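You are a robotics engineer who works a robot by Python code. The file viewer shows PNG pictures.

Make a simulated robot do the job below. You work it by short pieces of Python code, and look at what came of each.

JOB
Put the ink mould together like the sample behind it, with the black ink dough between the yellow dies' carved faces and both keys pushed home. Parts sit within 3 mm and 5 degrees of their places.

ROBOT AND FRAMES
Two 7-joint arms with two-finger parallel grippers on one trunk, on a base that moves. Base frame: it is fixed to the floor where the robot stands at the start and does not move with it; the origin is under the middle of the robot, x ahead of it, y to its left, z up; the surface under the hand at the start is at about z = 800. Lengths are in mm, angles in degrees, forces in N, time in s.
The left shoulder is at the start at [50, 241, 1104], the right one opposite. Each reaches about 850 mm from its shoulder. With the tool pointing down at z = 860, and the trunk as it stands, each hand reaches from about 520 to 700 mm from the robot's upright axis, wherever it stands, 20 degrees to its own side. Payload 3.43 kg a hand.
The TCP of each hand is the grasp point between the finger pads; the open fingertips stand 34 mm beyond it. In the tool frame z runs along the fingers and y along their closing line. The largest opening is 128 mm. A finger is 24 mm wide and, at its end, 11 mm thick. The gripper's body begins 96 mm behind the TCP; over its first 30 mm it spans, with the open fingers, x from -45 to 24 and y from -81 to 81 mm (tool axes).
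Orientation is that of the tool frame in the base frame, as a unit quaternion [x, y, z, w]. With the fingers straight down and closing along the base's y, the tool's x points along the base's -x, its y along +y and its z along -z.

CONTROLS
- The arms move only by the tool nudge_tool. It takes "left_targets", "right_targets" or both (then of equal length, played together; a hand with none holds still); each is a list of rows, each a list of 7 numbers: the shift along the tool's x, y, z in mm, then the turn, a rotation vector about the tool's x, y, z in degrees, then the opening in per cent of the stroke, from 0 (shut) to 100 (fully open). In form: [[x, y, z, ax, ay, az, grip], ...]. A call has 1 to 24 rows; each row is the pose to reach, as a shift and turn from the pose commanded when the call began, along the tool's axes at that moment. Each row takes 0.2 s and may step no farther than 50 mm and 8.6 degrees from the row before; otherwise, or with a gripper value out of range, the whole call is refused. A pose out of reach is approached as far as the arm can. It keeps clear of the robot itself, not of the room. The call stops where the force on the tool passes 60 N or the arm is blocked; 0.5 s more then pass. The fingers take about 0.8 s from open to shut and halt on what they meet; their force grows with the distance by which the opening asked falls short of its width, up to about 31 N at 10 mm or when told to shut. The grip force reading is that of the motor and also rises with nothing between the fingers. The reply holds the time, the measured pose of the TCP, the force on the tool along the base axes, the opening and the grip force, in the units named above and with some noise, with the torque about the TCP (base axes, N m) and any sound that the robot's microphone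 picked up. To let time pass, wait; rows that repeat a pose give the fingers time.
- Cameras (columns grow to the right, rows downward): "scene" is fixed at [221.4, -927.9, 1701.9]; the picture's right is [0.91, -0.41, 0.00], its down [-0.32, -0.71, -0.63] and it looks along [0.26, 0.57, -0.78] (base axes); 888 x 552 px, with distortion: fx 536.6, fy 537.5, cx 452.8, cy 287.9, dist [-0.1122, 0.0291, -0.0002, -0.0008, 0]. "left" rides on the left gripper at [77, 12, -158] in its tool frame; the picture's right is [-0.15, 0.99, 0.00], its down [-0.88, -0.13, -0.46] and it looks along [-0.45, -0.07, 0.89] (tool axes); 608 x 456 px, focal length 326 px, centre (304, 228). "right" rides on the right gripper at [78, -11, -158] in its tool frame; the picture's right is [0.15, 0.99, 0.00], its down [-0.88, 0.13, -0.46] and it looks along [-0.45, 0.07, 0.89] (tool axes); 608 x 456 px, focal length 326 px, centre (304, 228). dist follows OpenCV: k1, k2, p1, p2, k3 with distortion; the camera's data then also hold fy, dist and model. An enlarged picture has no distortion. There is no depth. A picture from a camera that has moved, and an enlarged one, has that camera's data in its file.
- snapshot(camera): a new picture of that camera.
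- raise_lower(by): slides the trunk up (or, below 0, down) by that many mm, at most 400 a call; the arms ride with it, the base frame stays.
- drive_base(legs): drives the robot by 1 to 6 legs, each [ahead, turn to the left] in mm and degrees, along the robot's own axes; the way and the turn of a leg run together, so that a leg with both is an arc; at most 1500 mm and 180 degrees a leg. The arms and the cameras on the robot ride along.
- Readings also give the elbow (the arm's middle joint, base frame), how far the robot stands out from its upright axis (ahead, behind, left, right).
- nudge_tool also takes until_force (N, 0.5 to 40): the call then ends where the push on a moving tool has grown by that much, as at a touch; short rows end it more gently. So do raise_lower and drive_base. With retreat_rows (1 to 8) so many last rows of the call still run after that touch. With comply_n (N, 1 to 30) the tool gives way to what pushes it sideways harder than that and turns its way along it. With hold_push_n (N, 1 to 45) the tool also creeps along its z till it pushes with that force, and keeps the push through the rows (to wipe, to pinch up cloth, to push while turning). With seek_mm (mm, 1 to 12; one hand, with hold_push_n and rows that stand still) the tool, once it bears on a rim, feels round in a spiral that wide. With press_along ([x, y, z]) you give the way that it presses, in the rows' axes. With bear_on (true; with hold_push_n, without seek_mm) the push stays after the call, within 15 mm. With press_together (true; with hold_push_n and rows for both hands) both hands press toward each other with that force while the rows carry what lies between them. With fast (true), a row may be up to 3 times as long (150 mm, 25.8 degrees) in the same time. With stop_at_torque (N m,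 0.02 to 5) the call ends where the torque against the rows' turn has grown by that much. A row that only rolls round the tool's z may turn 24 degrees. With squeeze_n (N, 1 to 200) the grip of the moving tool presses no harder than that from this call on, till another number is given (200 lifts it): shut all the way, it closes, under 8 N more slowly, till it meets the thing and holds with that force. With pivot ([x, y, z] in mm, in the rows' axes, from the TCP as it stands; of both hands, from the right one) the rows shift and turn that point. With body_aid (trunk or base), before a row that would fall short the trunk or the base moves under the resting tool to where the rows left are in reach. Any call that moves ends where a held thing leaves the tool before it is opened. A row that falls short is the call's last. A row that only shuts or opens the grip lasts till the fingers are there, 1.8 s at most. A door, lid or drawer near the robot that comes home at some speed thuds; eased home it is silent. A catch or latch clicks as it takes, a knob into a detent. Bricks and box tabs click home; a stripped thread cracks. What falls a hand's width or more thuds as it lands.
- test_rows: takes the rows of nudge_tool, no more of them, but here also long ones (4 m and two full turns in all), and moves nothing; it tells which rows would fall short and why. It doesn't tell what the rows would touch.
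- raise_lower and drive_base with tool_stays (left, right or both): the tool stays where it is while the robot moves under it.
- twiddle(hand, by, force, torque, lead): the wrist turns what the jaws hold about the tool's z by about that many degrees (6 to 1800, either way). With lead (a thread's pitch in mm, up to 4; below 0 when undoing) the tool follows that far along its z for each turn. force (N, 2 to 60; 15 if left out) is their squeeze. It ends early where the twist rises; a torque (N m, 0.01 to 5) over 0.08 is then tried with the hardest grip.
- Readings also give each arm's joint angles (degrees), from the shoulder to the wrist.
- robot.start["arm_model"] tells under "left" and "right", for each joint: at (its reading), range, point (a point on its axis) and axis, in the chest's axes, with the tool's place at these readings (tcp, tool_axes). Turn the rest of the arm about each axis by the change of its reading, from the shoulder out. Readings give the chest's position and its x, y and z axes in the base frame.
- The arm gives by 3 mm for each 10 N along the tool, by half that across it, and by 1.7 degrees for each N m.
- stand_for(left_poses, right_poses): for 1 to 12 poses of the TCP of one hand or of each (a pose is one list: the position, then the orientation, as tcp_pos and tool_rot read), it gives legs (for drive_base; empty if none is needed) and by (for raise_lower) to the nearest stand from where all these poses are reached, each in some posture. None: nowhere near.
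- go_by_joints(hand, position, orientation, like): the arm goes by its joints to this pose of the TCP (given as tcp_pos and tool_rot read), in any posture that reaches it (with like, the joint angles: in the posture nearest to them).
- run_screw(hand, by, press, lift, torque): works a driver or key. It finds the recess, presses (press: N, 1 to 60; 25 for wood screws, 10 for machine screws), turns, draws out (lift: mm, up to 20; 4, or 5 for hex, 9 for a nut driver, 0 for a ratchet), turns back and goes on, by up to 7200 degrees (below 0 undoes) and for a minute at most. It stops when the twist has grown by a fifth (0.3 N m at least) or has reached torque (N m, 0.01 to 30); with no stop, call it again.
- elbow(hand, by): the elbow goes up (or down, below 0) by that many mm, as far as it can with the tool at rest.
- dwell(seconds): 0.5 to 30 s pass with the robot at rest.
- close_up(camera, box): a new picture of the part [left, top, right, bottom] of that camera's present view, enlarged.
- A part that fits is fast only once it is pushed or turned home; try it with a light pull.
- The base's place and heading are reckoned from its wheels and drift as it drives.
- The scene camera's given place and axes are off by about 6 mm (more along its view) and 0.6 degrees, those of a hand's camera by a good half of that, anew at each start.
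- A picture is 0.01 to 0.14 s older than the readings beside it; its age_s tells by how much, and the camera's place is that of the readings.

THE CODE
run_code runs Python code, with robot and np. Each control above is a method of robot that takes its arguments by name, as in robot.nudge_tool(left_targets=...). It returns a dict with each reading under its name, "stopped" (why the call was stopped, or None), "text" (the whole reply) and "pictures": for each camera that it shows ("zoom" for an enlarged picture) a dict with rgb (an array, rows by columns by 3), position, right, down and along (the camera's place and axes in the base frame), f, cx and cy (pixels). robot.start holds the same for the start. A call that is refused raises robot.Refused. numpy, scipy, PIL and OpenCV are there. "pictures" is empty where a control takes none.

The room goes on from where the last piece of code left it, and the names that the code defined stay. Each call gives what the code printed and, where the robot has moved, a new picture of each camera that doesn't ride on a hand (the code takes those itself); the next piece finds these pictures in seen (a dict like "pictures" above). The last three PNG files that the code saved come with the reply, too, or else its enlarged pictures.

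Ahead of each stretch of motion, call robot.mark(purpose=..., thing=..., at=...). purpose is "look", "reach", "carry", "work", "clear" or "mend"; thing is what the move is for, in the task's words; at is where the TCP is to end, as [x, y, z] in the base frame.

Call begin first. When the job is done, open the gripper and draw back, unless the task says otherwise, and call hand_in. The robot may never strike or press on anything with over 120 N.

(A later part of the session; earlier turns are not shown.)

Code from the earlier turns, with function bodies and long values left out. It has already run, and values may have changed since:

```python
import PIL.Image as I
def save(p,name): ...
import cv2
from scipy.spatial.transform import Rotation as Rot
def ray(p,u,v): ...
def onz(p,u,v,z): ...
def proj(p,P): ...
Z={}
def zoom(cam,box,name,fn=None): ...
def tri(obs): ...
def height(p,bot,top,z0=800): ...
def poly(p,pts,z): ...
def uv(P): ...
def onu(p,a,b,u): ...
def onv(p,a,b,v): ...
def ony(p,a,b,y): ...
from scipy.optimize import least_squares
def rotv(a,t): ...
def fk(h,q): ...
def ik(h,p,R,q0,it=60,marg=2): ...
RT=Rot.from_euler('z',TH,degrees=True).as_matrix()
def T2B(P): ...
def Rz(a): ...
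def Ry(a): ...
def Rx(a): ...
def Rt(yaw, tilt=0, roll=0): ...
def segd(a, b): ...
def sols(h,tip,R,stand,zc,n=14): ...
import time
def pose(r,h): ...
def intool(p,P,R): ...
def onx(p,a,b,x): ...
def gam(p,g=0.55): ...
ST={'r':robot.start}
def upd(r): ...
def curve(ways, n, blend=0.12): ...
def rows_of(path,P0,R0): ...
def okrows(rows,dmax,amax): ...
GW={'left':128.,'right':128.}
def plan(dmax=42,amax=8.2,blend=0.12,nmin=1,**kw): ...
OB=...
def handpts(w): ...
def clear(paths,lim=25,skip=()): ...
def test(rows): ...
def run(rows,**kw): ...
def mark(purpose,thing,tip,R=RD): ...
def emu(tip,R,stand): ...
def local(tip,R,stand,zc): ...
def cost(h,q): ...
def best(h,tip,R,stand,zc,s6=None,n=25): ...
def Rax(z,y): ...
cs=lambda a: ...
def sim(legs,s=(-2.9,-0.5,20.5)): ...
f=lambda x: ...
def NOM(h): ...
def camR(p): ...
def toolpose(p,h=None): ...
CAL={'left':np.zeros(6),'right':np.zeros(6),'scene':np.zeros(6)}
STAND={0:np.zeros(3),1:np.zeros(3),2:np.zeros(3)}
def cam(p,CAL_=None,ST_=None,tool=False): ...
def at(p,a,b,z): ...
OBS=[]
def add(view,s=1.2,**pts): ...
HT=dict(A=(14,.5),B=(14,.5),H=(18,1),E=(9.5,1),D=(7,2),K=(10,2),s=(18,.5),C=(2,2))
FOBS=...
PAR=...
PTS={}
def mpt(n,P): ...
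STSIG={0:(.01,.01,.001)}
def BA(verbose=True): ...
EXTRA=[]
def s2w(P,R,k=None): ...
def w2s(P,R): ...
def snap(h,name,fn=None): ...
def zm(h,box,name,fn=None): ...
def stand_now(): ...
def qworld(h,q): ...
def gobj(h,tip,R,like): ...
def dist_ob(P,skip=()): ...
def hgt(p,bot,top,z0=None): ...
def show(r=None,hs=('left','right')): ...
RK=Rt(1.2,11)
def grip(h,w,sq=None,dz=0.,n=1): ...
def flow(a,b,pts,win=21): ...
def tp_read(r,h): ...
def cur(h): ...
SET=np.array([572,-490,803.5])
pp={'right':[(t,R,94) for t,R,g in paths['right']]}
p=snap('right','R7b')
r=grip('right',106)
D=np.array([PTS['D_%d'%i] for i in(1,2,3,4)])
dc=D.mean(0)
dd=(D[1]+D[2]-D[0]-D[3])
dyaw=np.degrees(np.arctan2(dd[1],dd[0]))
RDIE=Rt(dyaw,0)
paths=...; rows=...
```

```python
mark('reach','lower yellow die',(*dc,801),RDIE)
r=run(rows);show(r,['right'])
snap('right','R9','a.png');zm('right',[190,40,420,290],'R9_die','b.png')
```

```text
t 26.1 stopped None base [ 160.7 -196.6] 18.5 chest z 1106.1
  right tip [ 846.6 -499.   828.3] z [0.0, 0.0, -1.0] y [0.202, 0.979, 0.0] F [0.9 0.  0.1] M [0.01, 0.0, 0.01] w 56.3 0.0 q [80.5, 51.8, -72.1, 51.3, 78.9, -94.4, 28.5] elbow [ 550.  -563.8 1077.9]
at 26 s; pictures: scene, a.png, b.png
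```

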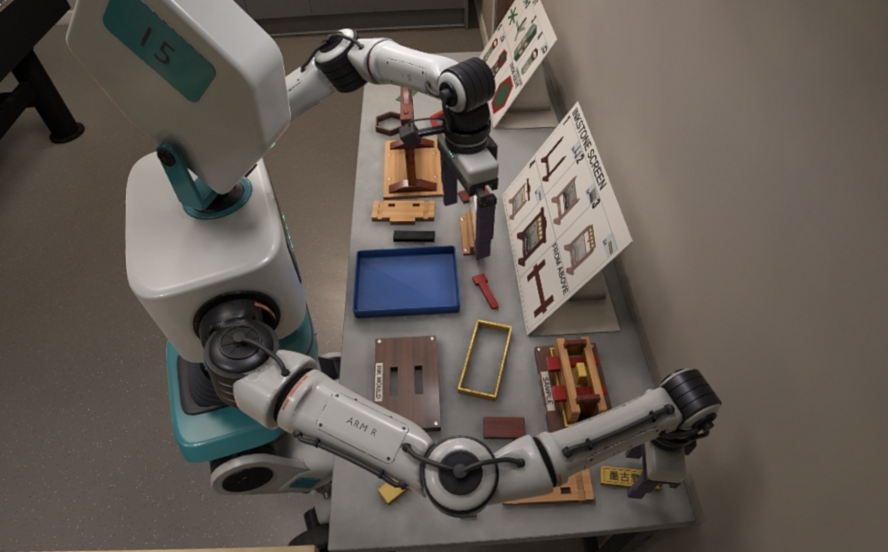

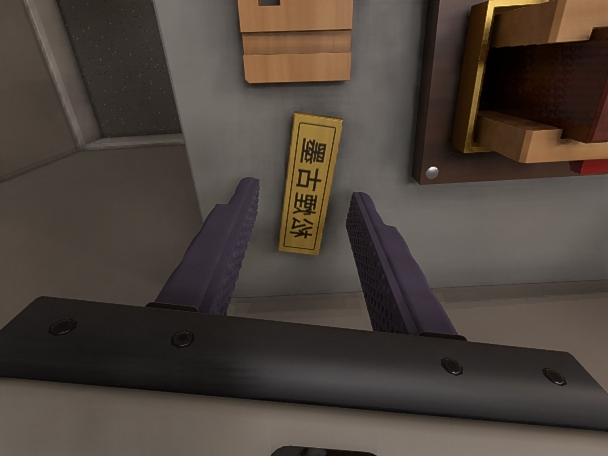

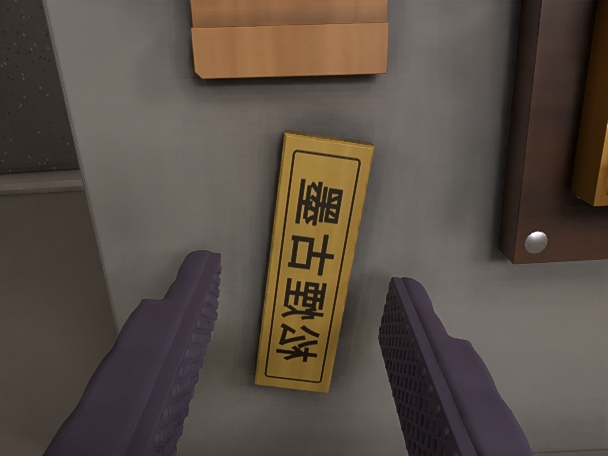

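```python
VO={}
def vkey(p): return (p['h'],p['r']['time'] if 'r' in p else 0.)
def base_pose(p):   # tool pose in the stand's frame: the reading
    if '_T' not in p: p['_T']=tp_read(p.get('r',robot.start),p['h'])
    return p['_T']
_NOM={h:NOM(h) for h in('left','right')}
def cam(p,CAL_=None,ST_=None,tool=False,VO_=None):
    CAL_=CAL_ or CAL;ST_=ST_ or STAND;e=CAL_[p['h']]
    if p['h']=='scene': R=RT.T@camR(p);C=RT.T@np.array(p['position'])
    else: C,R=_NOM[p['h']]
    C=C+R@e[:3];R=R@Rot.from_rotvec(np.radians(e[3:])).as_matrix()
    if not tool and p['h']!='scene':
        P,Q=base_pose(p)
        if VO_ is not None and vkey(p) in VO_:
            o=VO_[vkey(p)];P=P+o[:3];Q=Rot.from_rotvec(np.radians(o[3:])).as_matrix()@Q
        C=P+Q@C;R=Q@R
        s=ST_[p['stand']];Q=Rz(s[2]);c0=np.array([477,-294,0]);C=Q@(C-c0)+c0+[s[0],s[1],0];R=Q@R
    q={k:p[k] for k in('f','cx','cy','fy','dist','rgb') if k in p};q.update(position=C,right=R[:,0],down=R[:,1],along=R[:,2]);return q
def BA(verbose=True):
    names=sorted({o[1] for o in OBS if o[1][:2]!='m_'})
    for o in OBS:
        if o[1] in names and o[1] not in PTS: PTS[o[1]]=at(Z[o[0]],o[2],o[3],PAR['zt']+PAR['h'+o[1].split('_')[0]])[:2]
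        if Z[o[0]]['h']!='scene': VO.setdefault(vkey(Z[o[0]]),np.zeros(6))
    pk=list(PAR);sk=list(STAND);ck=list(CAL);vk=list(VO)
    x0=np.r_[[PAR[k] for k in pk],np.concatenate([CAL[k] for k in ck]),np.concatenate([STAND[k] for k in sk]),np.concatenate([VO[k] for k in vk]),np.concatenate([PTS[n] for n in names])]
    byv={}
    for o in OBS: byv.setdefault(o[0],[]).append(o)
    def un(x):
        i=len(pk);P=dict(zip(pk,x));C={k:x[i+6*j:i+6*j+6] for j,k in enumerate(ck)};i+=18;S={k:x[i+3*j:i+3*j+3] for j,k in enumerate(sk)};i+=3*len(sk)
        V={k:x[i+6*j:i+6*j+6] for j,k in enumerate(vk)};i+=6*len(vk)
        return P,C,S,{n:x[i+2*j:i+2*j+2] for j,n in enumerate(names)},V
    def res(x,detail=False):
        P,C,S,X,V=un(x);r=[];det={};mp={}
        for v,os_ in byv.items():
            for o in os_:
                if o[1][:2]=='m_' and o[1] not in mp: mp[o[1]]=mpt(o[1][2:],P)
            W=[mp[o[1]] if o[1][:2]=='m_' else [*X[o[1]],P['zt']+P['h'+o[1].split('_')[0]]] for o in os_]
            e=proj(cam(Z[v],C,S,False,V),W)-[o[2:4] for o in os_];det[v]=e;r.append((e/np.array([o[4] for o in os_])[:,None]).ravel())
        for v,a,b,sx,sy,w in FOBS:
            e=proj(cam(Z[v],C,S,True),[sx*P['fw'],sy*(w/2+P['fb']),34])[0]-[a,b];r.append(e/2.);det.setdefault('F'+v,[]).append(e)
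        pr=[C['left']/[2,2,3,.3,.3,.3],C['right']/[2,2,3,.3,.3,.3],C['scene']/[5,5,8,.5,.5,.5],[(P['zt']-800)/5,(P['fb']-.6)/.6,(P['fw']-11.8)/.3]]+[S[k]/STSIG.get(k,(10,10,1.5)) for k in sk]+[[(P['h'+k]-v[0])/v[1]] for k,v in HT.items()]+[f(P) for f in EXTRA]+[V[k]/[1,1,1,.12,.12,.12] for k in vk]
        return det if detail else np.concatenate(r+pr)
    s=least_squares(res,x0,loss='soft_l1',f_scale=1.5,max_nfev=12);P,C,S,X,V=un(s.x);PAR.update(P);CAL.update(C);STAND.update(S);PTS.update(X);VO.update(V)
    sd=un(np.sqrt(np.diag(np.linalg.pinv(s.jac.T@s.jac))))
    if verbose:
        print({k:(round(float(v),2),round(float(sd[0][k]),2)) for k,v in PAR.items()})
        for k in ck: print(k,CAL[k].round(2).tolist(),sd[1][k].round(2).tolist())
        print({k:v.round(2).tolist() for k,v in STAND.items()});print({k:v[:3].round(1).tolist() for k,v in VO.items()})
        print({k:round(float(np.sqrt(np.mean(np.square(v)))),1) for k,v in res(s.x,True).items()})
add('R9_die',D_4=(285,134),D_1=(373,147),D_2=(329,392),D_3=(255,384),A_tr=(386,73),s_10=(513,263))
t0=time.time();BA();print(time.time()-t0)
p=Z['R9_die'];zt=PAR['zt']
D=np.array([at(p,*q,zt+8) for q in[(373,147),(329,392),(255,384),(285,134)]]);dc=D.mean(0);dd=(D[1]+D[2]-D[0]-D[3]);dyaw=np.degrees(np.arctan2(dd[1],dd[0]));print(D,dc,dyaw,np.linalg.norm(np.roll(D,1,0)-D,axis=1),cur('right')[0])
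```

```text
{'zt': (799.98, 0.4), 'mu': (473.88, 1.01), 'mv': (-284.44, 1.04), 'mth': (-0.22, 0.13), 'mL': (193.86, 0.49), 'mW': (119.6, 0.36), 'sa': (23.2, 0.11), 'sL': (61.2, 0.25), 'sW': (14.68, 0.2), 'fb': (1.45, 0.31), 'fw': (11.83, 0.1), 'hA': (13.89, 0.43), 'hB': (13.88, 0.48), 'hH': (18.16, 0.49), 'hE': (9.33, 0.61), 'hD': (9.07, 0.57), 'hK': (10.07, 0.72), 'hs': (17.83, 0.37), 'hC': (5.12, 0.95)}
left [0.92, 1.65, -2.02, -0.17, 0.2, -0.01] [0.5, 0.59, 1.04, 0.16, 0.12, 0.08]
right [-0.19, -1.62, 0.96, 0.13, 0.03, 0.35] [0.54, 0.58, 0.95, 0.15, 0.13, 0.08]
scene [0.09, -2.77, 6.97, 0.41, -0.33, 0.12] [2.33, 2.16, 2.29, 0.11, 0.11, 0.12]
{0: [0.0, -0.0, -0.0], 1: [0.0, 0.0, -0.0], 2: [4.29, -2.3, 0.24]}
{('right', 0.0): [-0.2, -0.4, 0.5], ('left', 0.0): [0.4, -0.3, -0.3], ('right', 8.8): [-0.2, -0.2, -0.3], ('left', 8.8): [-0.6, -0.5, 1.3], ('right', 12.0): [0.2, 0.7, -0.9], ('right', 14.2): [0.2, -0.3, 0.3], ('right', 26.1): [0.4, 0.3, 0.4]}
{'S_base': 0.5, 'R_base': 0.5, 'L_base': 0.4, 'R2_base': 0.8, 'L2_base': 0.8, 'S_sideA': 0.5, 'R2_A': 1.2, 'S_sideB': 0.6, 'L_sideB': 1.5, 'L2_left': 1.2, 'S_hoop': 0.5, 'L2_hoop': 0.6, 'S_key1': 0.4, 'S_die': 1.0, 'L2_far': 1.7, 'S_sample': 1.3, 'R3_die': 1.3, 'R3_sample': 0.5, 'R3_key': 1.2, 'S_key2': 1.4, 'R4_key': 0.6, 'R9_die': 0.5, 'FL_t1': 1.3, 'FL_t2': 0.4, 'FR_t1': 0.7, 'FR_t2': 1.6}
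9.906479835510254
[[ 801.8 -471.2  808. ]
 [ 898.7 -490.2  808. ]
 [ 892.9 -520.5  808. ]
 [ 795.7 -500.9  808. ]] [ 847.3 -495.7  808. ] -11.232455813327567 [30.3 98.7 30.9 99.1] [ 847.2 -498.2  862.3]
at 26 s; pictures: none, as the robot has not moved
```

```python
RDIE=Rt(-11.3)
rows,paths=plan(right=[((847.3,-495.7,812),RDIE,46),((847.3,-495.7,801.8),RDIE,46)],dmax=12,blend=.3)
r=run(rows);show(r,['right'])
r=grip('right',0,15);show(r,['right'])
snap('right','R10','a.png');zm('right',[190,70,420,310],'R10_die','b.png')
```

```text
t 27.4 stopped None base [ 160.7 -196.6] 18.5 chest z 1099.9
  right tip [ 849.1 -495.9  802.4] z [0.0, 0.0, -1.0] y [0.2, 0.98, 0.0] F [0.3 0.5 0.2] M [0.01, -0.03, 0.0] w 47.6 0.0 q [80.8, 51.6, -77.5, 50.6, 82.2, -90.4, 28.7] elbow [ 551.3 -560.8 1070.1]
t 28.8 stopped None base [ 160.7 -196.6] 18.5 chest z 1099.9
  right tip [ 848.9 -496.   802.6] z [0.0, 0.0, -1.0] y [0.198, 0.98, 0.0] F [0.3 0.2 0.4] M [0.0, -0.01, -0.01] w 29.6 14.6 q [80.7, 51.7, -77.4, 50.7, 82.2, -90.5, 28.6] elbow [ 550.1 -564.2 1071.9]
at 29 s; pictures: scene, a.png, b.png
```

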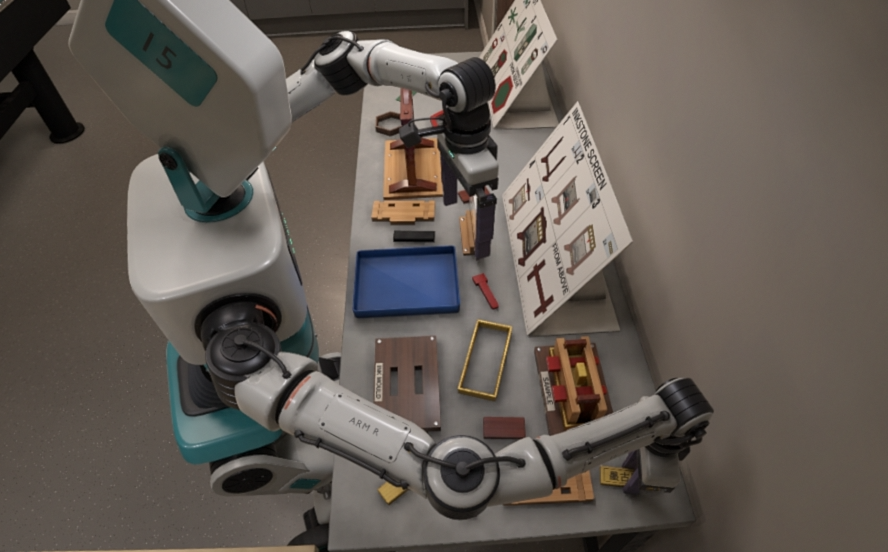

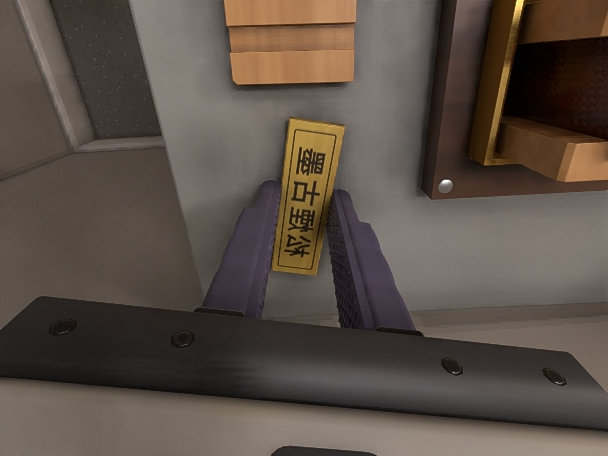

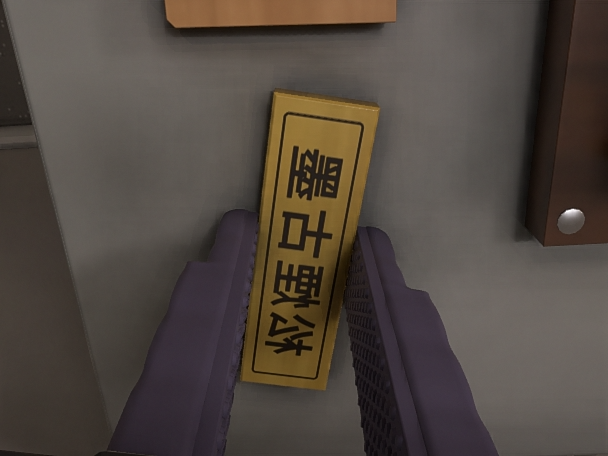

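```python
M=np.array([PAR['mu'],PAR['mv'],PAR['zt']+PAR['hs']]);MY=PAR['mth']
OB.update(table=(345,945,-580,1300,760,800),mould=(413,535,-382,-186,800,818))
RM=Rt(90+MY)
rows,paths=plan(right=[((842,-497,865),RDIE),((690,-470,915),Rt(20)),((M[0]+10,M[1]-15,885),Rt(85)),((M[0],M[1],842),RM)],blend=.2)
pp={'right':[(t,R,30) for t,R,g in paths['right']]};clear(pp,40);test(rows)
st,zc=stand_now();b=best('right',(M[0],M[1],820),RM,st,zc,-1,30);print(b)
P_,R_=cur('right');print(robot.test_rows(right_targets=rows_of(paths['right']+[(np.array([M[0],M[1],819.]),RM,0)],P_,R_))['text'])
```

```text
right 17 rows; near: {('finger', 'table'): (18.6, 0), ('finger', 'sample'): (39.9, 4), ('finger', 'mould'): (24.0, 16)}
every row is in reach
None
every row is in reach
at 29 s; pictures: scene
```

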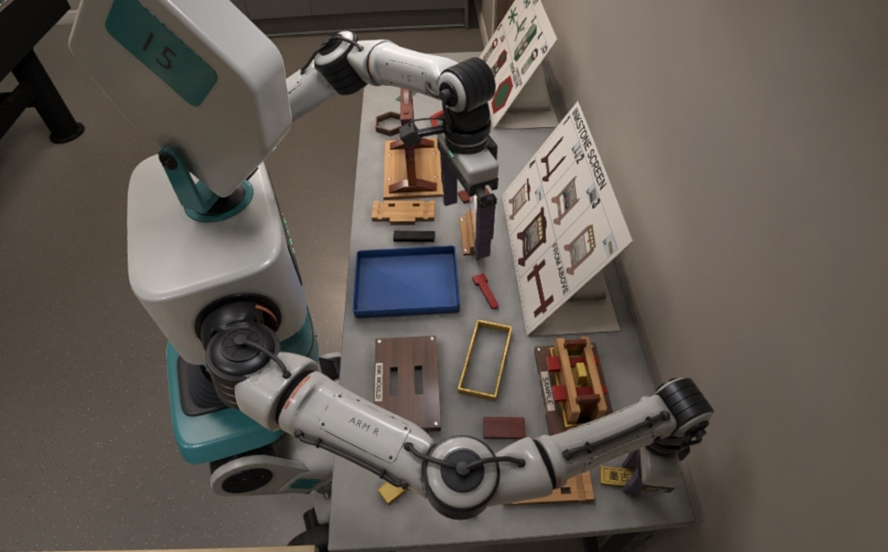

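```python
mark('carry','lower yellow die',(M[0],M[1],820),RM)
r=run(rows);show(r)
snap('right','R11','a.png');zm('right',[170,60,450,310],'R11_die','b.png')
```

```text
t 32.7 stopped None base [ 160.7 -196.6] 18.5 chest z 1105.9
  left tip [ 596.5 -124.4 1044.5] z [0.0, 0.0, -1.0] y [-0.322, 0.947, 0.0] F [ 0.3 -0.3  0. ] M [0.02, 0.02, -0.01] w 128.0 0.1 q [116.3, -3.5, -86.6, 64.8, -66.5, 102.2, -108.1] elbow [ 405.3   98.1 1242.1]
  right tip [ 474.2 -283.8  841. ] z [-0.0, -0.007, -1.0] y [-1.0, 0.002, 0.0] F [ 0.5  0.7 -1.1] M [-0.0, -0.02, 0.03] w 29.5 14.7 q [78.1, 52.6, -76.6, 143.8, 89.0, -98.5, 19.0] elbow [ 548.3 -565.4 1069.5]
at 33 s; pictures: scene, a.png, b.png
```

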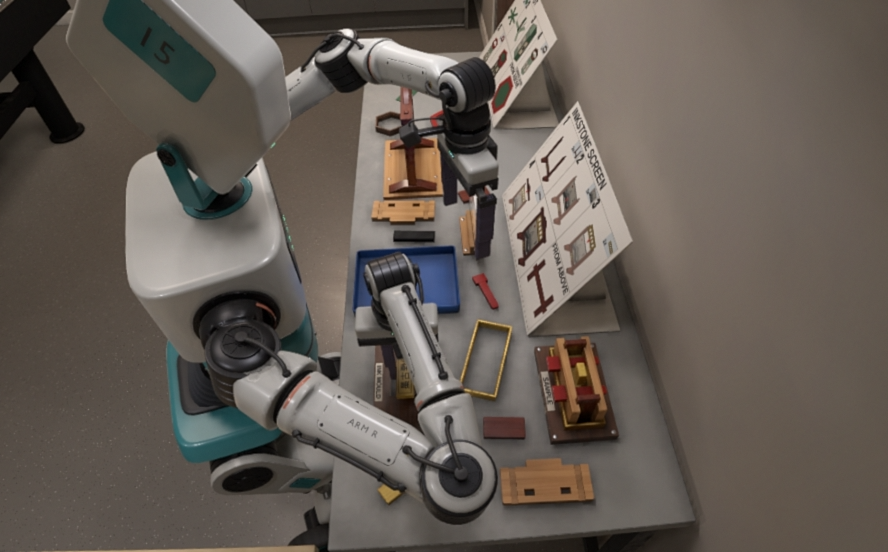

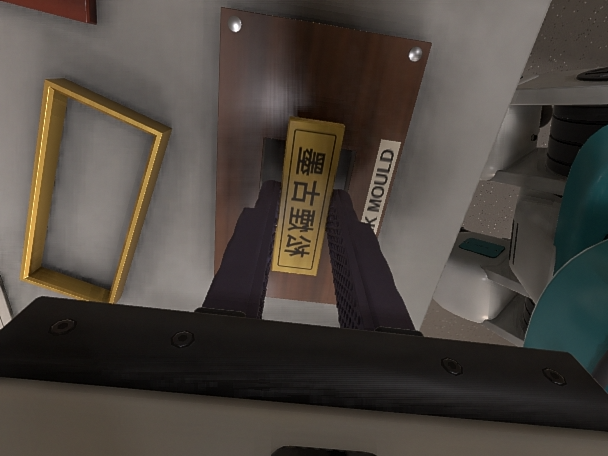

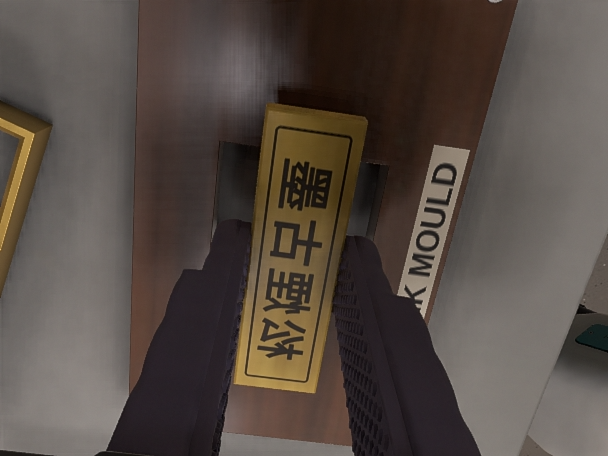

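```python
from scipy.ndimage import map_coordinates,gaussian_filter,gaussian_filter1d
def edgepts(c,A,B,k=6,step=6,trim=.06,near=0.):
    img=c.get('_g')
    if img is None: img=c['_g']=gaussian_filter((c['rgb']/255.)**.6,(.7,.7,0))
    a,b=proj(c,[A,B]);L=np.linalg.norm(b-a);n=max(3,int(L/step));ts=np.linspace(trim,1-trim,n)
    q=proj(c,np.array(A)+ts[:,None]*(np.array(B)-np.array(A)));t=(b-a)/L;nr=np.array([-t[1],t[0]]);s=np.arange(-k-1,k+1.01,.25);H,W=img.shape[:2]
    out=[]
    for qq in q:
        if not(4<qq[0]<W-5 and 4<qq[1]<H-5): continue
        X=qq+s[:,None,None]*nr+np.arange(-2,3)[None,:,None]*t
        pr=np.stack([map_coordinates(img[...,ch],[X[...,1],X[...,0]],order=1,mode='nearest').mean(1) for ch in range(3)],1)
        g=np.linalg.norm(gaussian_filter1d(pr,2,axis=0,order=1),axis=1)*4;g2=g*np.exp(-near*s**2);i=4+np.argmax(g2[4:-4])
        if g[i]<0.012 or i in(4,len(s)-5): continue
        d=(g[i-1]-g[i+1])/(2*(g[i-1]-2*g[i]+g[i+1])-1e-12);out.append(qq+(s[i]+np.clip(d,-1,1)*.25)*nr)
    return np.array(out).reshape(-1,2)
def rect(x0,x1,y0,y1,z,sides='abcd'):
    P=[(x0,y0,z),(x1,y0,z),(x1,y1,z),(x0,y1,z)];return [(P[i],P[(i+1)%4]) for i,s in enumerate('abcd') if s in sides]
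def fit(cs,segs,P,R,free=(0,1,5),ks=(8,4,3),vis=None,fn=None,sig=None,quiet=False):
    # cs: cameras; segs in object axes; P,R start pose; free: shifts 0-2, turns 3-5 (outer axes)
    cs=cs if isinstance(cs,list) else [cs];P=np.array(P,float);free=list(free);x=np.zeros(6)
    def ps(xf):
        x=np.zeros(6);x[free]=xf;return P+x[:3],Rot.from_rotvec(np.radians(x[3:])).as_matrix()@R
    xf=np.zeros(len(free))
    for k in ks:
        Pc,Rc=ps(xf);E=[]
        for ci,c in enumerate(cs):
            for si,(A,B) in enumerate(segs[ci] if isinstance(segs,dict) else segs):
                e=edgepts(c,Pc+Rc@A,Pc+Rc@B,k)
                if vis is not None and len(e): e=e[vis(c,e)]
                if len(e)>=2:E.append((c,np.array(A,float),np.array(B,float),e,ci,si))
        def res(xf,split=False):
            Pc,Rc=ps(xf);r=[]
            for c,A,B,e,_,_ in E:
                a,b=proj(c,[Pc+Rc@A,Pc+Rc@B]);t=(b-a)/np.linalg.norm(b-a);r.append((e-a)@np.array([-t[1],t[0]]))
            if split:return r
            if sig is not None: r.append(xf/np.array(sig))
            return np.concatenate(r)
        xf=least_squares(res,xf,loss='cauchy',f_scale=.8).x
    Pc,Rc=ps(xf)
    if not quiet: print('  fit',Pc.round(2).tolist(),'dx',xf.round(2).tolist(),'res',[(ci,si,len(r),round(float(np.median(r)),1)) for (c,A,B,e,ci,si),r in zip(E,res(xf,True))])
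    if fn:
        ims=[]
        for ci,c in enumerate(cs):
            im=cv2.resize(gam(c,.7),None,fx=2,fy=2,interpolation=cv2.INTER_CUBIC)
            for A,B in (segs[ci] if isinstance(segs,dict) else segs):
                a,b=proj(c,[Pc+Rc@A,Pc+Rc@B])*2+.5;cv2.line(im,tuple((a*16).astype(int).tolist()),tuple((b*16).astype(int).tolist()),(0,255,0),1,cv2.LINE_AA,4)
            for c2,A,B,e,cj,_ in E:
                if cj==ci:
                    for q in e*2+.5: cv2.circle(im,(int(q[0]),int(q[1])),1,(255,0,0),-1)
            ims.append(im)
        I.fromarray(ims[0] if len(ims)==1 else np.hstack([cv2.resize(i,None,fx=.66,fy=.66,interpolation=cv2.INTER_AREA)[:600] for i in ims])).save(fn)
    return Pc,Rc
def handmask(p,grow=3):
    c=cam(p,tool=True);w=p['r'][p['h']+'_grip_width'];m=np.zeros(c['rgb'].shape[:2],'uint8')
    def hull(X): cv2.fillConvexPoly(m,cv2.convexHull(np.clip(proj(c,X),-5000,5000).astype('int32')),1)
    for s in(-1,1):
        hull([(x,s*(w/2+t),z) for x in(-12,12) for t,z in((0,34),(11,34),(0,8),(11,8))]);hull([(x,s*(w/2+t),z) for x in(-12.5,12.5) for t,z in((0,11),(17,11),(0,-96),(19,-96))])
    hull([(x,y,z) for x in(-22,26) for y in(-82,82) for z in(-95,-135)])
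    return cv2.dilate(m,np.ones((2*grow+1,)*2,'uint8'))
def camv(p,tool=False):
    c=cam(p,tool=tool);c['mask']=handmask(p) if p['h']!='scene' else np.zeros(c['rgb'].shape[:2],'uint8');return c
def hide(c,X,grow=3):
    m=np.zeros_like(c['mask']);cv2.fillConvexPoly(m,cv2.convexHull(np.clip(proj(c,X),-5000,5000).astype('int32')),1);c['mask']=c['mask']|cv2.dilate(m,np.ones((2*grow+1,)*2,'uint8'))
def VIS(c,e):
    H,W=c['mask'].shape;return c['mask'][np.clip(e[:,1].round().astype(int),0,H-1),np.clip(e[:,0].round().astype(int),0,W-1)]==0
def boxpts(P,R,x0,x1,y0,y1,z0,z1): return np.array([P+R@[x,y,z] for x in(x0,x1) for y in(y0,y1) for z in(z0,z1)])
def mould_segs():
    P=PAR;return rect(-P['mW']/2,P['mW']/2,-P['mL']/2,P['mL']/2,0)+rect(-P['sa']-P['sW']/2,-P['sa']+P['sW']/2,-P['sL']/2,P['sL']/2,0)+rect(P['sa']-P['sW']/2,P['sa']+P['sW']/2,-P['sL']/2,P['sL']/2,0)
# die in the tool frame, from the grasp picture (on the table) and the present one
for k in('R10_die','R11_die'):
    c=camv(Z[k],True);q={'R10_die':[(273,93),(380,108),(326,390),(240,381)],'R11_die':[(266,105),(367,118),(315,393),(234,385)]}[k]
    for z in(27.5,28.5): 
        X=np.array([onz(c,*a,z) for a in q]);print(k,z,X.mean(0),np.linalg.norm(np.roll(X,1,0)-X,axis=1),X[:,:2].round(1).tolist())
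zm('right',[195,0,455,195],'R11_m')
cs=[camv(Z['R11_m']),camv(Z['R11_die'])];P_,R_=cur('right')
for c in cs: hide(c,boxpts(P_,R_,-50,52,-15,15,28,37))
Pm,Rm=fit(cs,mould_segs(),M,Rz(MY),free=(0,1,2,5),vis=VIS,fn='a.png')
```

```text
R10_die 27.5 [ 0.6 -0.  27.5] [99.6 31.  99.4 31.1] [[50.3, -15.6], [50.5, 15.4], [-49.0, 15.5], [-49.4, -15.5]]
R10_die 28.5 [ 0.2  0.  28.5] [100.2  31.2 100.   31.2] [[50.1, -15.6], [50.3, 15.6], [-49.7, 15.7], [-50.1, -15.5]]
R11_die 27.5 [ 0.9 -0.1 27.5] [100.8  30.4 100.7  30.5] [[51.0, -15.4], [51.5, 14.9], [-49.2, 15.2], [-49.8, -15.3]]
R11_die 28.5 [ 0.5 -0.1 28.5] [101.3  30.5 101.3  30.6] [[50.8, -15.5], [51.4, 15.1], [-49.9, 15.3], [-50.5, -15.3]]
  fit [474.64, -285.86, 819.51] dx [0.76, -1.43, 1.7, -0.08] res [(0, 0, 83, -0.2), (0, 1, 63, -0.1), (0, 3, 50, 0.1), (0, 4, 6, -0.3), (0, 7, 14, 0.3), (0, 8, 8, -0.2), (0, 9, 19, 0.2), (1, 1, 69, 0.2), (1, 2, 21, -0.7), (1, 3, 54, 0.0), (1, 4, 4, -0.4), (1, 7, 11, 0.1), (1, 8, 6, 0.4), (1, 9, 14, 0.4)]
at 33 s; pictures: a.png
```

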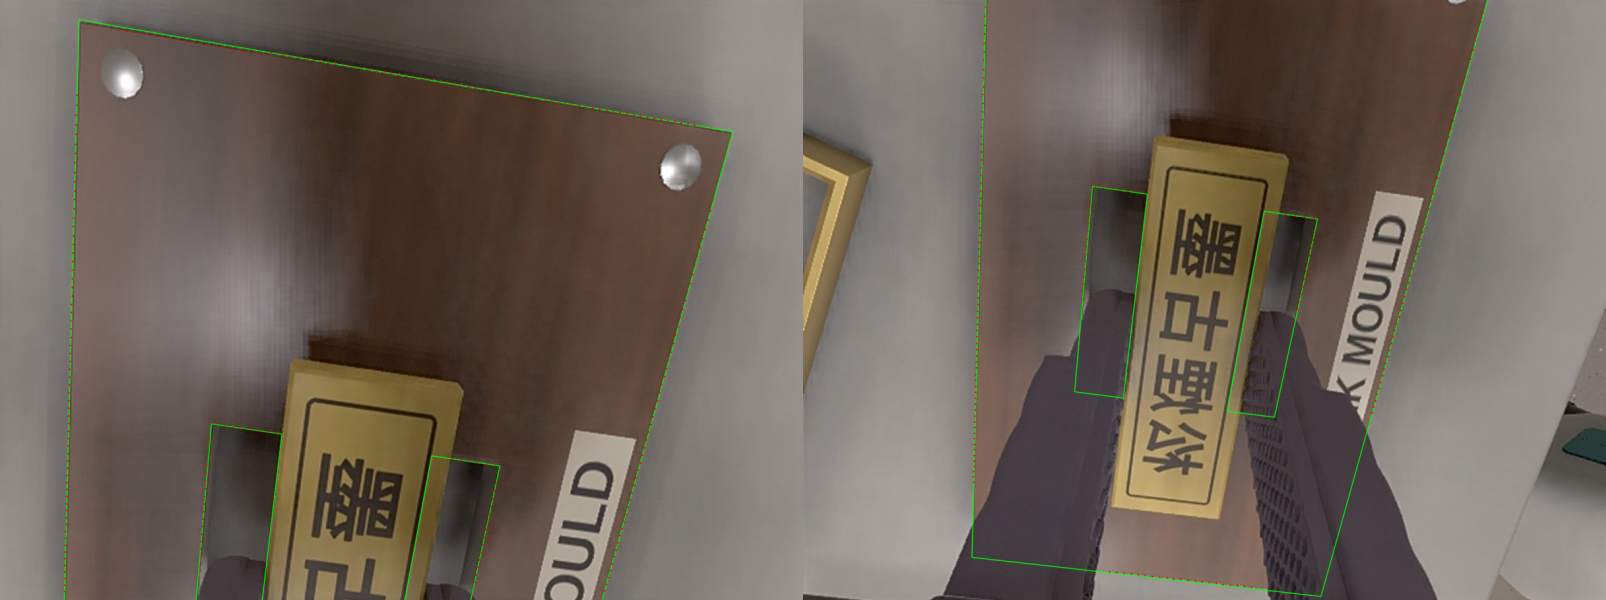

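```python
RM=Rt(90+MY-0.08)
rows,paths=plan(right=[((474.7,-284.9,824),RM)],dmax=10)
r=run(rows);show(r,['right'])
snap('right','R12');zm('right',[185,0,465,210],'R12_m');zm('right',[170,90,450,315],'R12_die')
def diefit(k,z=28.,free=(0,1,5),fn=None,L=100.,W=30.6):
    c=camv(Z[k],True);c['mask']=handmask(Z[k],1);return fit(c,rect(-L/2,L/2,-W/2,W/2,0),(0.7,0,z),np.eye(3),free=free,vis=VIS,ks=(4,3),fn=fn)
Pd,Rd=diefit('R12_die',free=(0,1,2,5),fn='b.png')
cs=[camv(Z['R12_m']),camv(Z['R12_die'])];P_,R_=cur('right')
for c in cs: hide(c,boxpts(P_,R_,-50,52,-15,15,28,37))
Pm,Rm=fit(cs,mould_segs(),M,Rz(MY),free=(0,1,2,5),vis=VIS,fn='a.png')
print('die in mould axes',Rm.T@(P_+R_@Pd-Pm),np.degrees(Rot.from_matrix(Rm.T@R_@Rd@Rt(90).T).as_rotvec()))
```

```text
t 33.7 stopped None base [ 160.7 -196.6] 18.5 chest z 1105.9
  right tip [ 475.2 -283.7  822.3] z [0.001, 0.002, -1.0] y [-1.0, 0.001, -0.001] F [-0.8 -0.7 -1.3] M [0.02, 0.02, -0.01] w 29.5 15.2 q [75.3, 53.5, -78.6, 143.9, 84.4, -96.6, 18.0] elbow [ 544.8 -571.3 1058.8]
  fit [2.22, -0.35, 25.46] dx [1.52, -0.35, -2.54, 0.12] res [(0, 0, 18, -0.1), (0, 1, 18, 0.0), (0, 2, 34, -0.0), (0, 3, 15, 0.1)]
  fit [474.91, -285.45, 818.84] dx [1.03, -1.01, 1.03, 0.12] res [(0, 0, 85, -0.3), (0, 1, 65, 0.1), (0, 3, 52, -0.0), (0, 4, 7, -0.3), (0, 7, 14, 0.1), (0, 8, 8, 0.3), (0, 9, 15, -1.1), (1, 1, 72, 0.1), (1, 3, 57, 0.0), (1, 4, 7, -0.0), (1, 7, 12, 0.1), (1, 8, 7, 0.2), (1, 9, 14, -1.0)]
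die in mould axes [ 0.6 -0.5 12. ] [ 0.1 -0.1 -0.1]
at 34 s; pictures: scene, b.png, a.png
```

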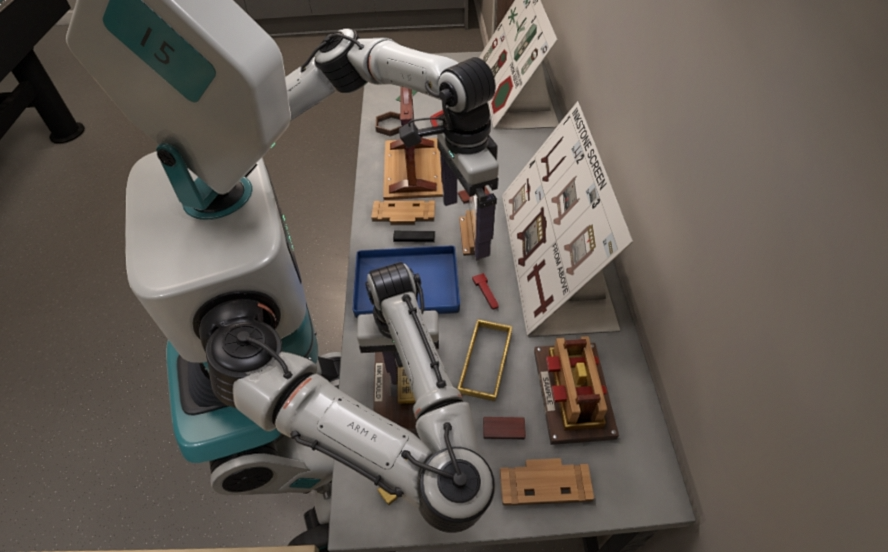

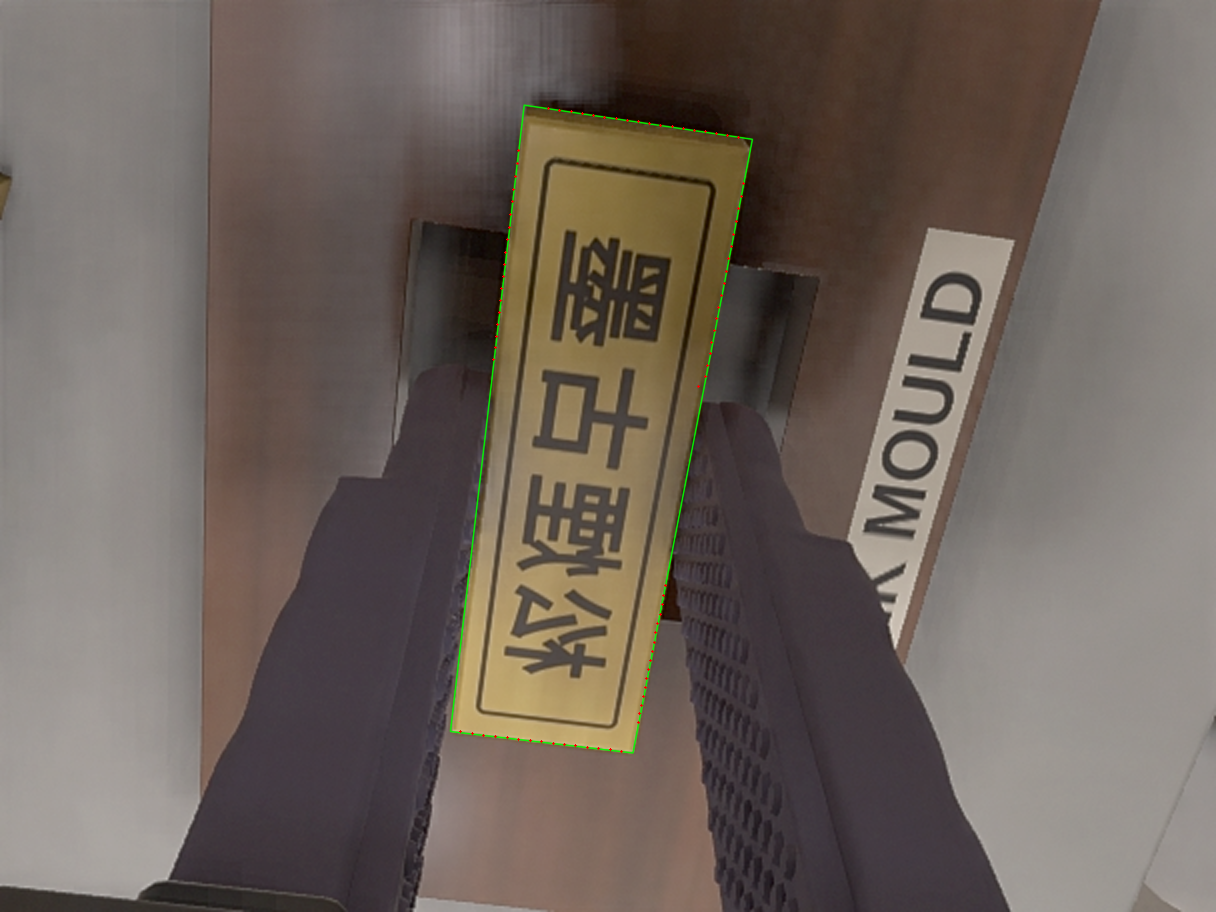

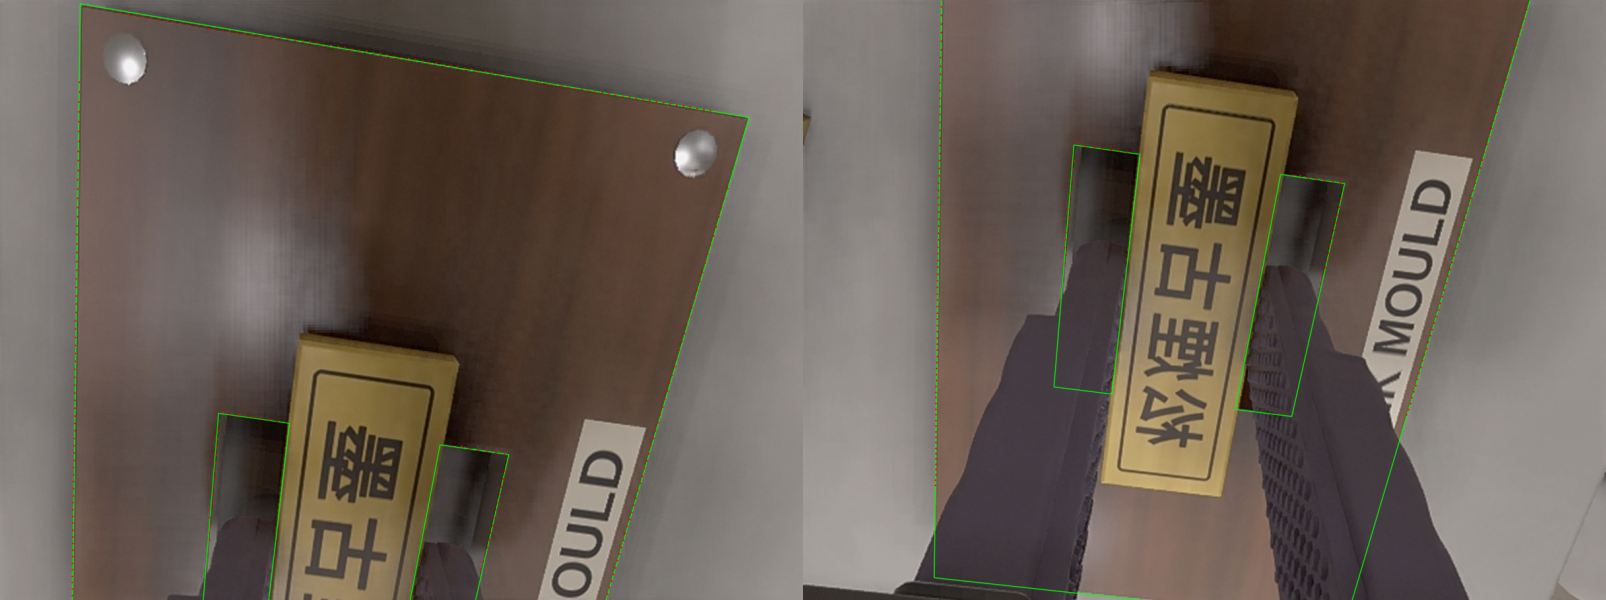

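```python
c=cam(Z['R12_die'],tool=True)
X=np.array([onz(c,a/2,b/2,28) for a,b in[(547,156),(716,182),(616,730),(477,713)]]);print(X,X.mean(0))
off=Rm.T@(P_+R_@X.mean(0)-Pm);print(off)
tip=P_+34*R_[:,2];tgt=tip-Rm@[off[0],off[1],0]
rows,paths=plan(right=[(tgt+[0,0,-.3],RM),(tgt+[0,0,-5],RM)],dmax=2.5,blend=0)
r=run(rows,until_force=1.5);show(r,['right'])
snap('right','R13');zm('right',[185,0,465,210],'R13_m');zm('right',[170,90,450,315],'R13_die','a.png')
cs=[camv(Z['R13_m']),camv(Z['R13_die'])];P_,R_=cur('right')
for c in cs: hide(c,boxpts(P_,R_,-50,52,-15,15,28,37))
Pm,Rm=fit(cs,mould_segs(),M,Rz(MY),free=(0,1,2,5),vis=VIS)
print(Rm.T@(P_+R_@X.mean(0)-Pm),flow(Z['R12_die'],Z['R13_die'],[(275,80),(356,93),(240,355),(307,363)]))
```

```text
[[ 45.7 -11.6  28. ]
 [ 45.5  11.8  28. ]
 [-45.5  11.9  28. ]
 [-45.4 -11.6  28. ]] [ 0.1  0.1 28. ]
[0.1 1.7 9.5]
t 35.1 stopped stopped in row 4 (right hand): the force on the tool changed by as much as was asked; the commanded pose now lies on the row's line, as far along as the tool got base [ 160.7 -196.6] 18.5 chest z 1105.9
  right tip [ 476.9 -286.3  819.6] z [0.0, 0.0, -1.0] y [-1.0, 0.008, 0.0] F [-0.5 -0.5 -0.6] M [-0.02, 0.02, -0.02] w 29.5 14.6 q [74.8, 54.2, -78.9, 144.0, 83.7, -96.3, 17.9] elbow [ 541.9 -573.6 1059. ]
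  fit [476.05, -285.56, 819.43] dx [2.16, -1.12, 1.62, 0.23] res [(0, 0, 86, -0.2), (0, 1, 62, 0.0), (0, 3, 50, -0.0), (0, 4, 8, 0.0), (0, 7, 13, -0.1), (0, 8, 8, -0.1), (0, 9, 13, -1.1), (1, 1, 70, 0.1), (1, 3, 58, -0.0), (1, 4, 8, -0.1), (1, 7, 12, 0.0), (1, 8, 7, 0.1), (1, 9, 12, -1.0)]
[ 0.8 -0.8  6.2] [[-0.  -0. ]
 [ 0.  -0. ]
 [-0.   0. ]
 [-0.1  0. ]]
at 35 s; pictures: scene, a.png
```

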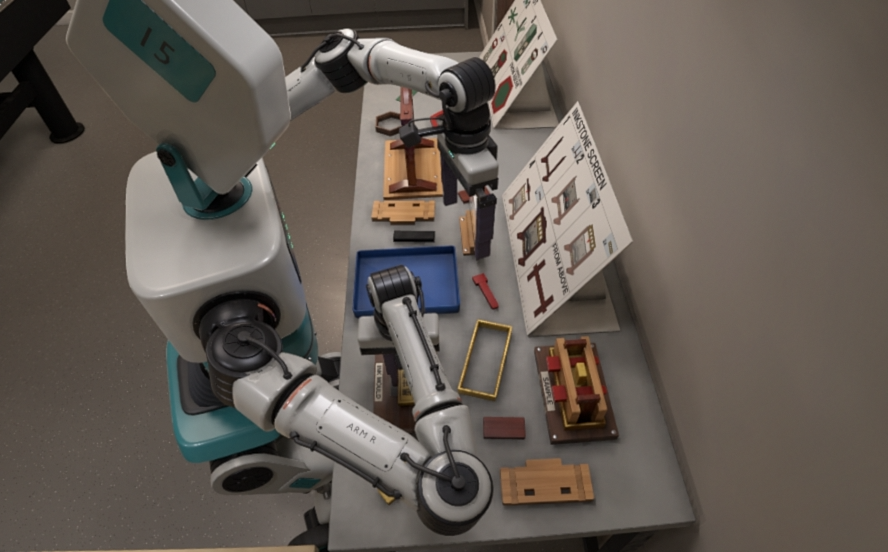

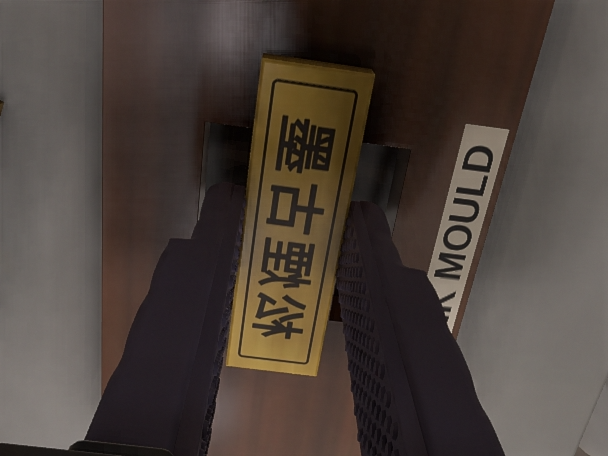

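```python
XD=X.mean(0)
def shift(h,d,rot=(0,0,0),n=1,w=None,piv=None,**kw):
    # small move in table axes, about the fingertips (or piv in tool axes)
    P,R=cur(h);piv=np.array([0,0,34.]) if piv is None else np.array(piv,float);rows=[]
    for i in range(1,n+1):
        Q=Rot.from_rotvec(np.radians(np.array(rot,float))*i/n).as_matrix();Pn=P+R@piv+np.array(d,float)*i/n-Q@R@piv
        rows.append([*map(float,R.T@(Pn-P)),*map(float,np.degrees(Rot.from_matrix(R.T@Q@R).as_rotvec())),(GW[h] if w is None else w)/1.28])
    return run({h:rows},**kw)
def diecheck(tag,fn=None):
    zm('right',[185,0,465,210],tag+'_m');zm('right',[170,90,450,315],tag+'_die',fn)
    cs=[camv(Z[tag+'_m']),camv(Z[tag+'_die'])];P_,R_=cur('right')
    for c in cs: hide(c,boxpts(P_,R_,-50,52,-15,15,28,37))
    Pm,Rm=fit(cs,mould_segs(),M,Rz(MY),free=(0,1,2,5),vis=VIS,quiet=True)
    print('die in mould',Rm.T@(P_+R_@XD-Pm),np.degrees(Rot.from_matrix(Rm.T@R_@Rt(90).T).as_rotvec()),flow(Z['R12_die'],Z[tag+'_die'],[(275,80),(307,363)]).round(1).tolist())
r=shift('right',(-0.8,1.1,0.2));show(r,['right']);diecheck('R14','a.png')
```

```text
t 35.6 stopped None base [ 160.7 -196.6] 18.5 chest z 1105.9
  right tip [ 475.1 -285.1  818.5] z [0.0, 0.0, -1.0] y [-1.0, 0.008, 0.0] F [ 0.9  0.8 -0.1] M [-0.04, 0.02, -0.02] w 29.5 14.2 q [74.8, 53.8, -78.9, 143.9, 83.7, -96.4, 18.1] elbow [ 540.6 -573.7 1058.1]
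die in mould [0.7 0.7 6.2] [ 0.   0.  -0.4] [[-0.0, 0.0], [-0.0, 0.0]]
at 36 s; pictures: scene, a.png
```

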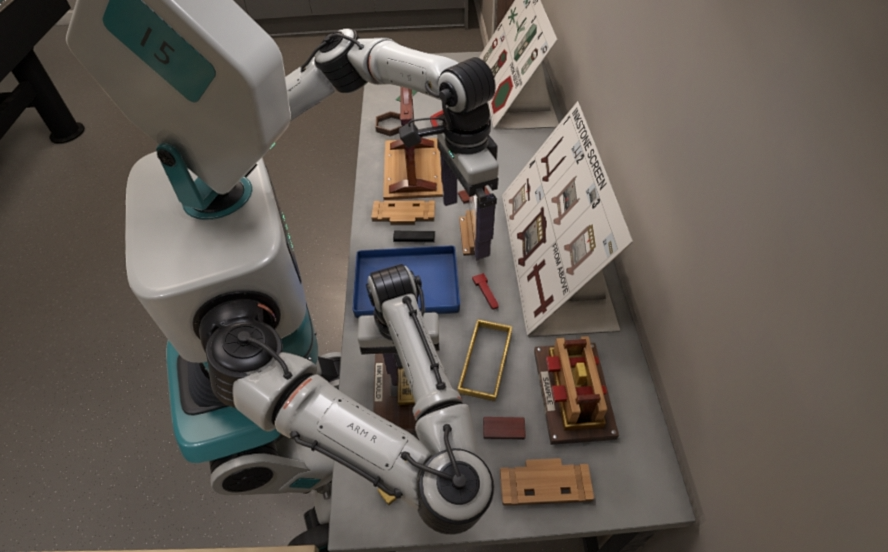

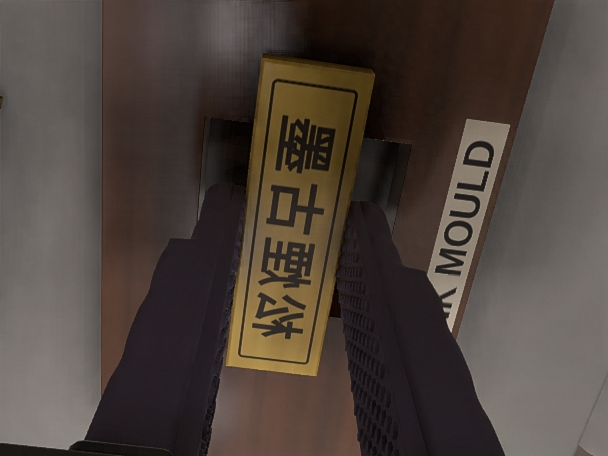

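```python
r=shift('right',(-0.9,0.1,0.1),(0,0,0.35));show(r,['right']);diecheck('R15','a.png')
```

```text
t 36.7 stopped None base [ 160.7 -196.6] 18.5 chest z 1105.9
  right tip [ 475.6 -285.3  819.4] z [-0.002, 0.001, -1.0] y [-1.0, 0.001, 0.002] F [ 0.1  0.6 -0.1] M [-0.02, -0.01, 0.01] w 29.5 14.5 q [74.8, 53.7, -78.9, 144.0, 83.7, -96.4, 17.9] elbow [ 541.1 -571.4 1058.4]
die in mould [-0.1  1.2  6.2] [0.1 0.1 0.1] [[-0.0, -0.0], [-0.10000000149011612, 0.10000000149011612]]
at 37 s; pictures: scene, a.png
```

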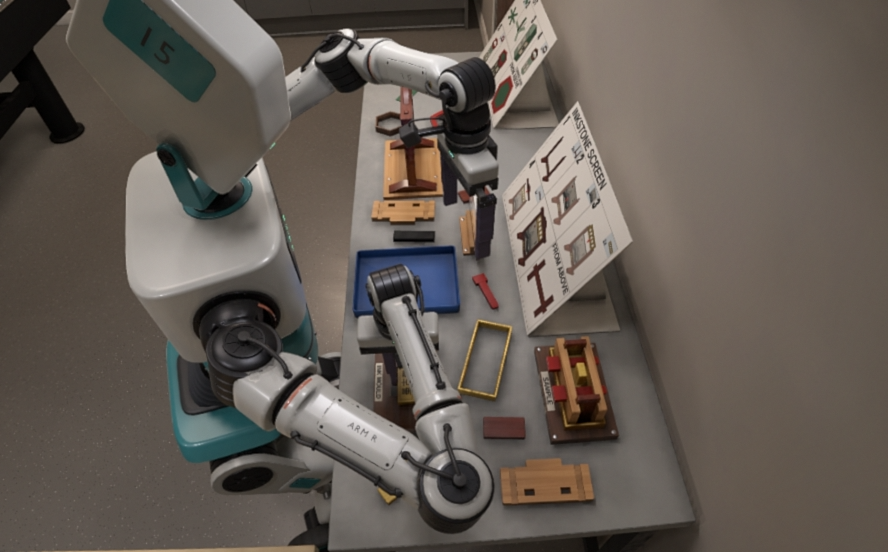

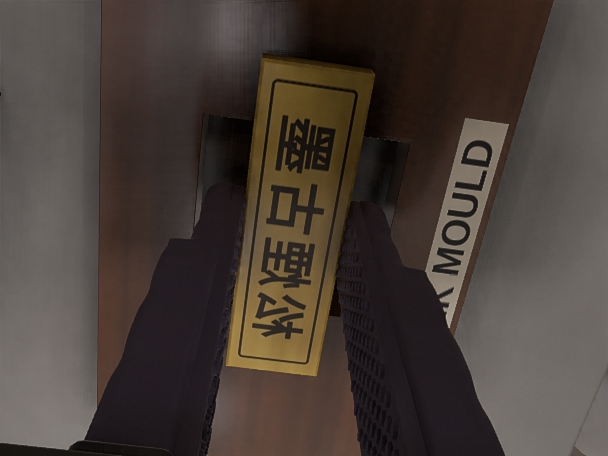

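```python
mark('clear','lower yellow die',(475,-285,890),RM)
r=grip('right',42)
rows,paths=plan(right=[((475.5,-285,850),RM,42),((482,-295,900),RM,42)],blend=.3)
r=run(rows);show(r,['right'])
snap('right','R16','a.png');zm('right',[190,10,430,250],'R16_m','b.png')
```

```text
t 39.1 stopped None base [ 160.7 -196.6] 18.5 chest z 1105.9
  right tip [ 479.5 -294.5  898.2] z [-0.002, 0.001, -1.0] y [-1.0, 0.008, 0.002] F [ 0.3 -0.2  0.3] M [-0.02, -0.02, 0.05] w 41.8 0.0 q [85.1, 54.7, -68.2, 142.5, 102.6, -103.0, 18.0] elbow [ 542.9 -576.6 1097.6]
at 39 s; pictures: scene, a.png, b.png
```

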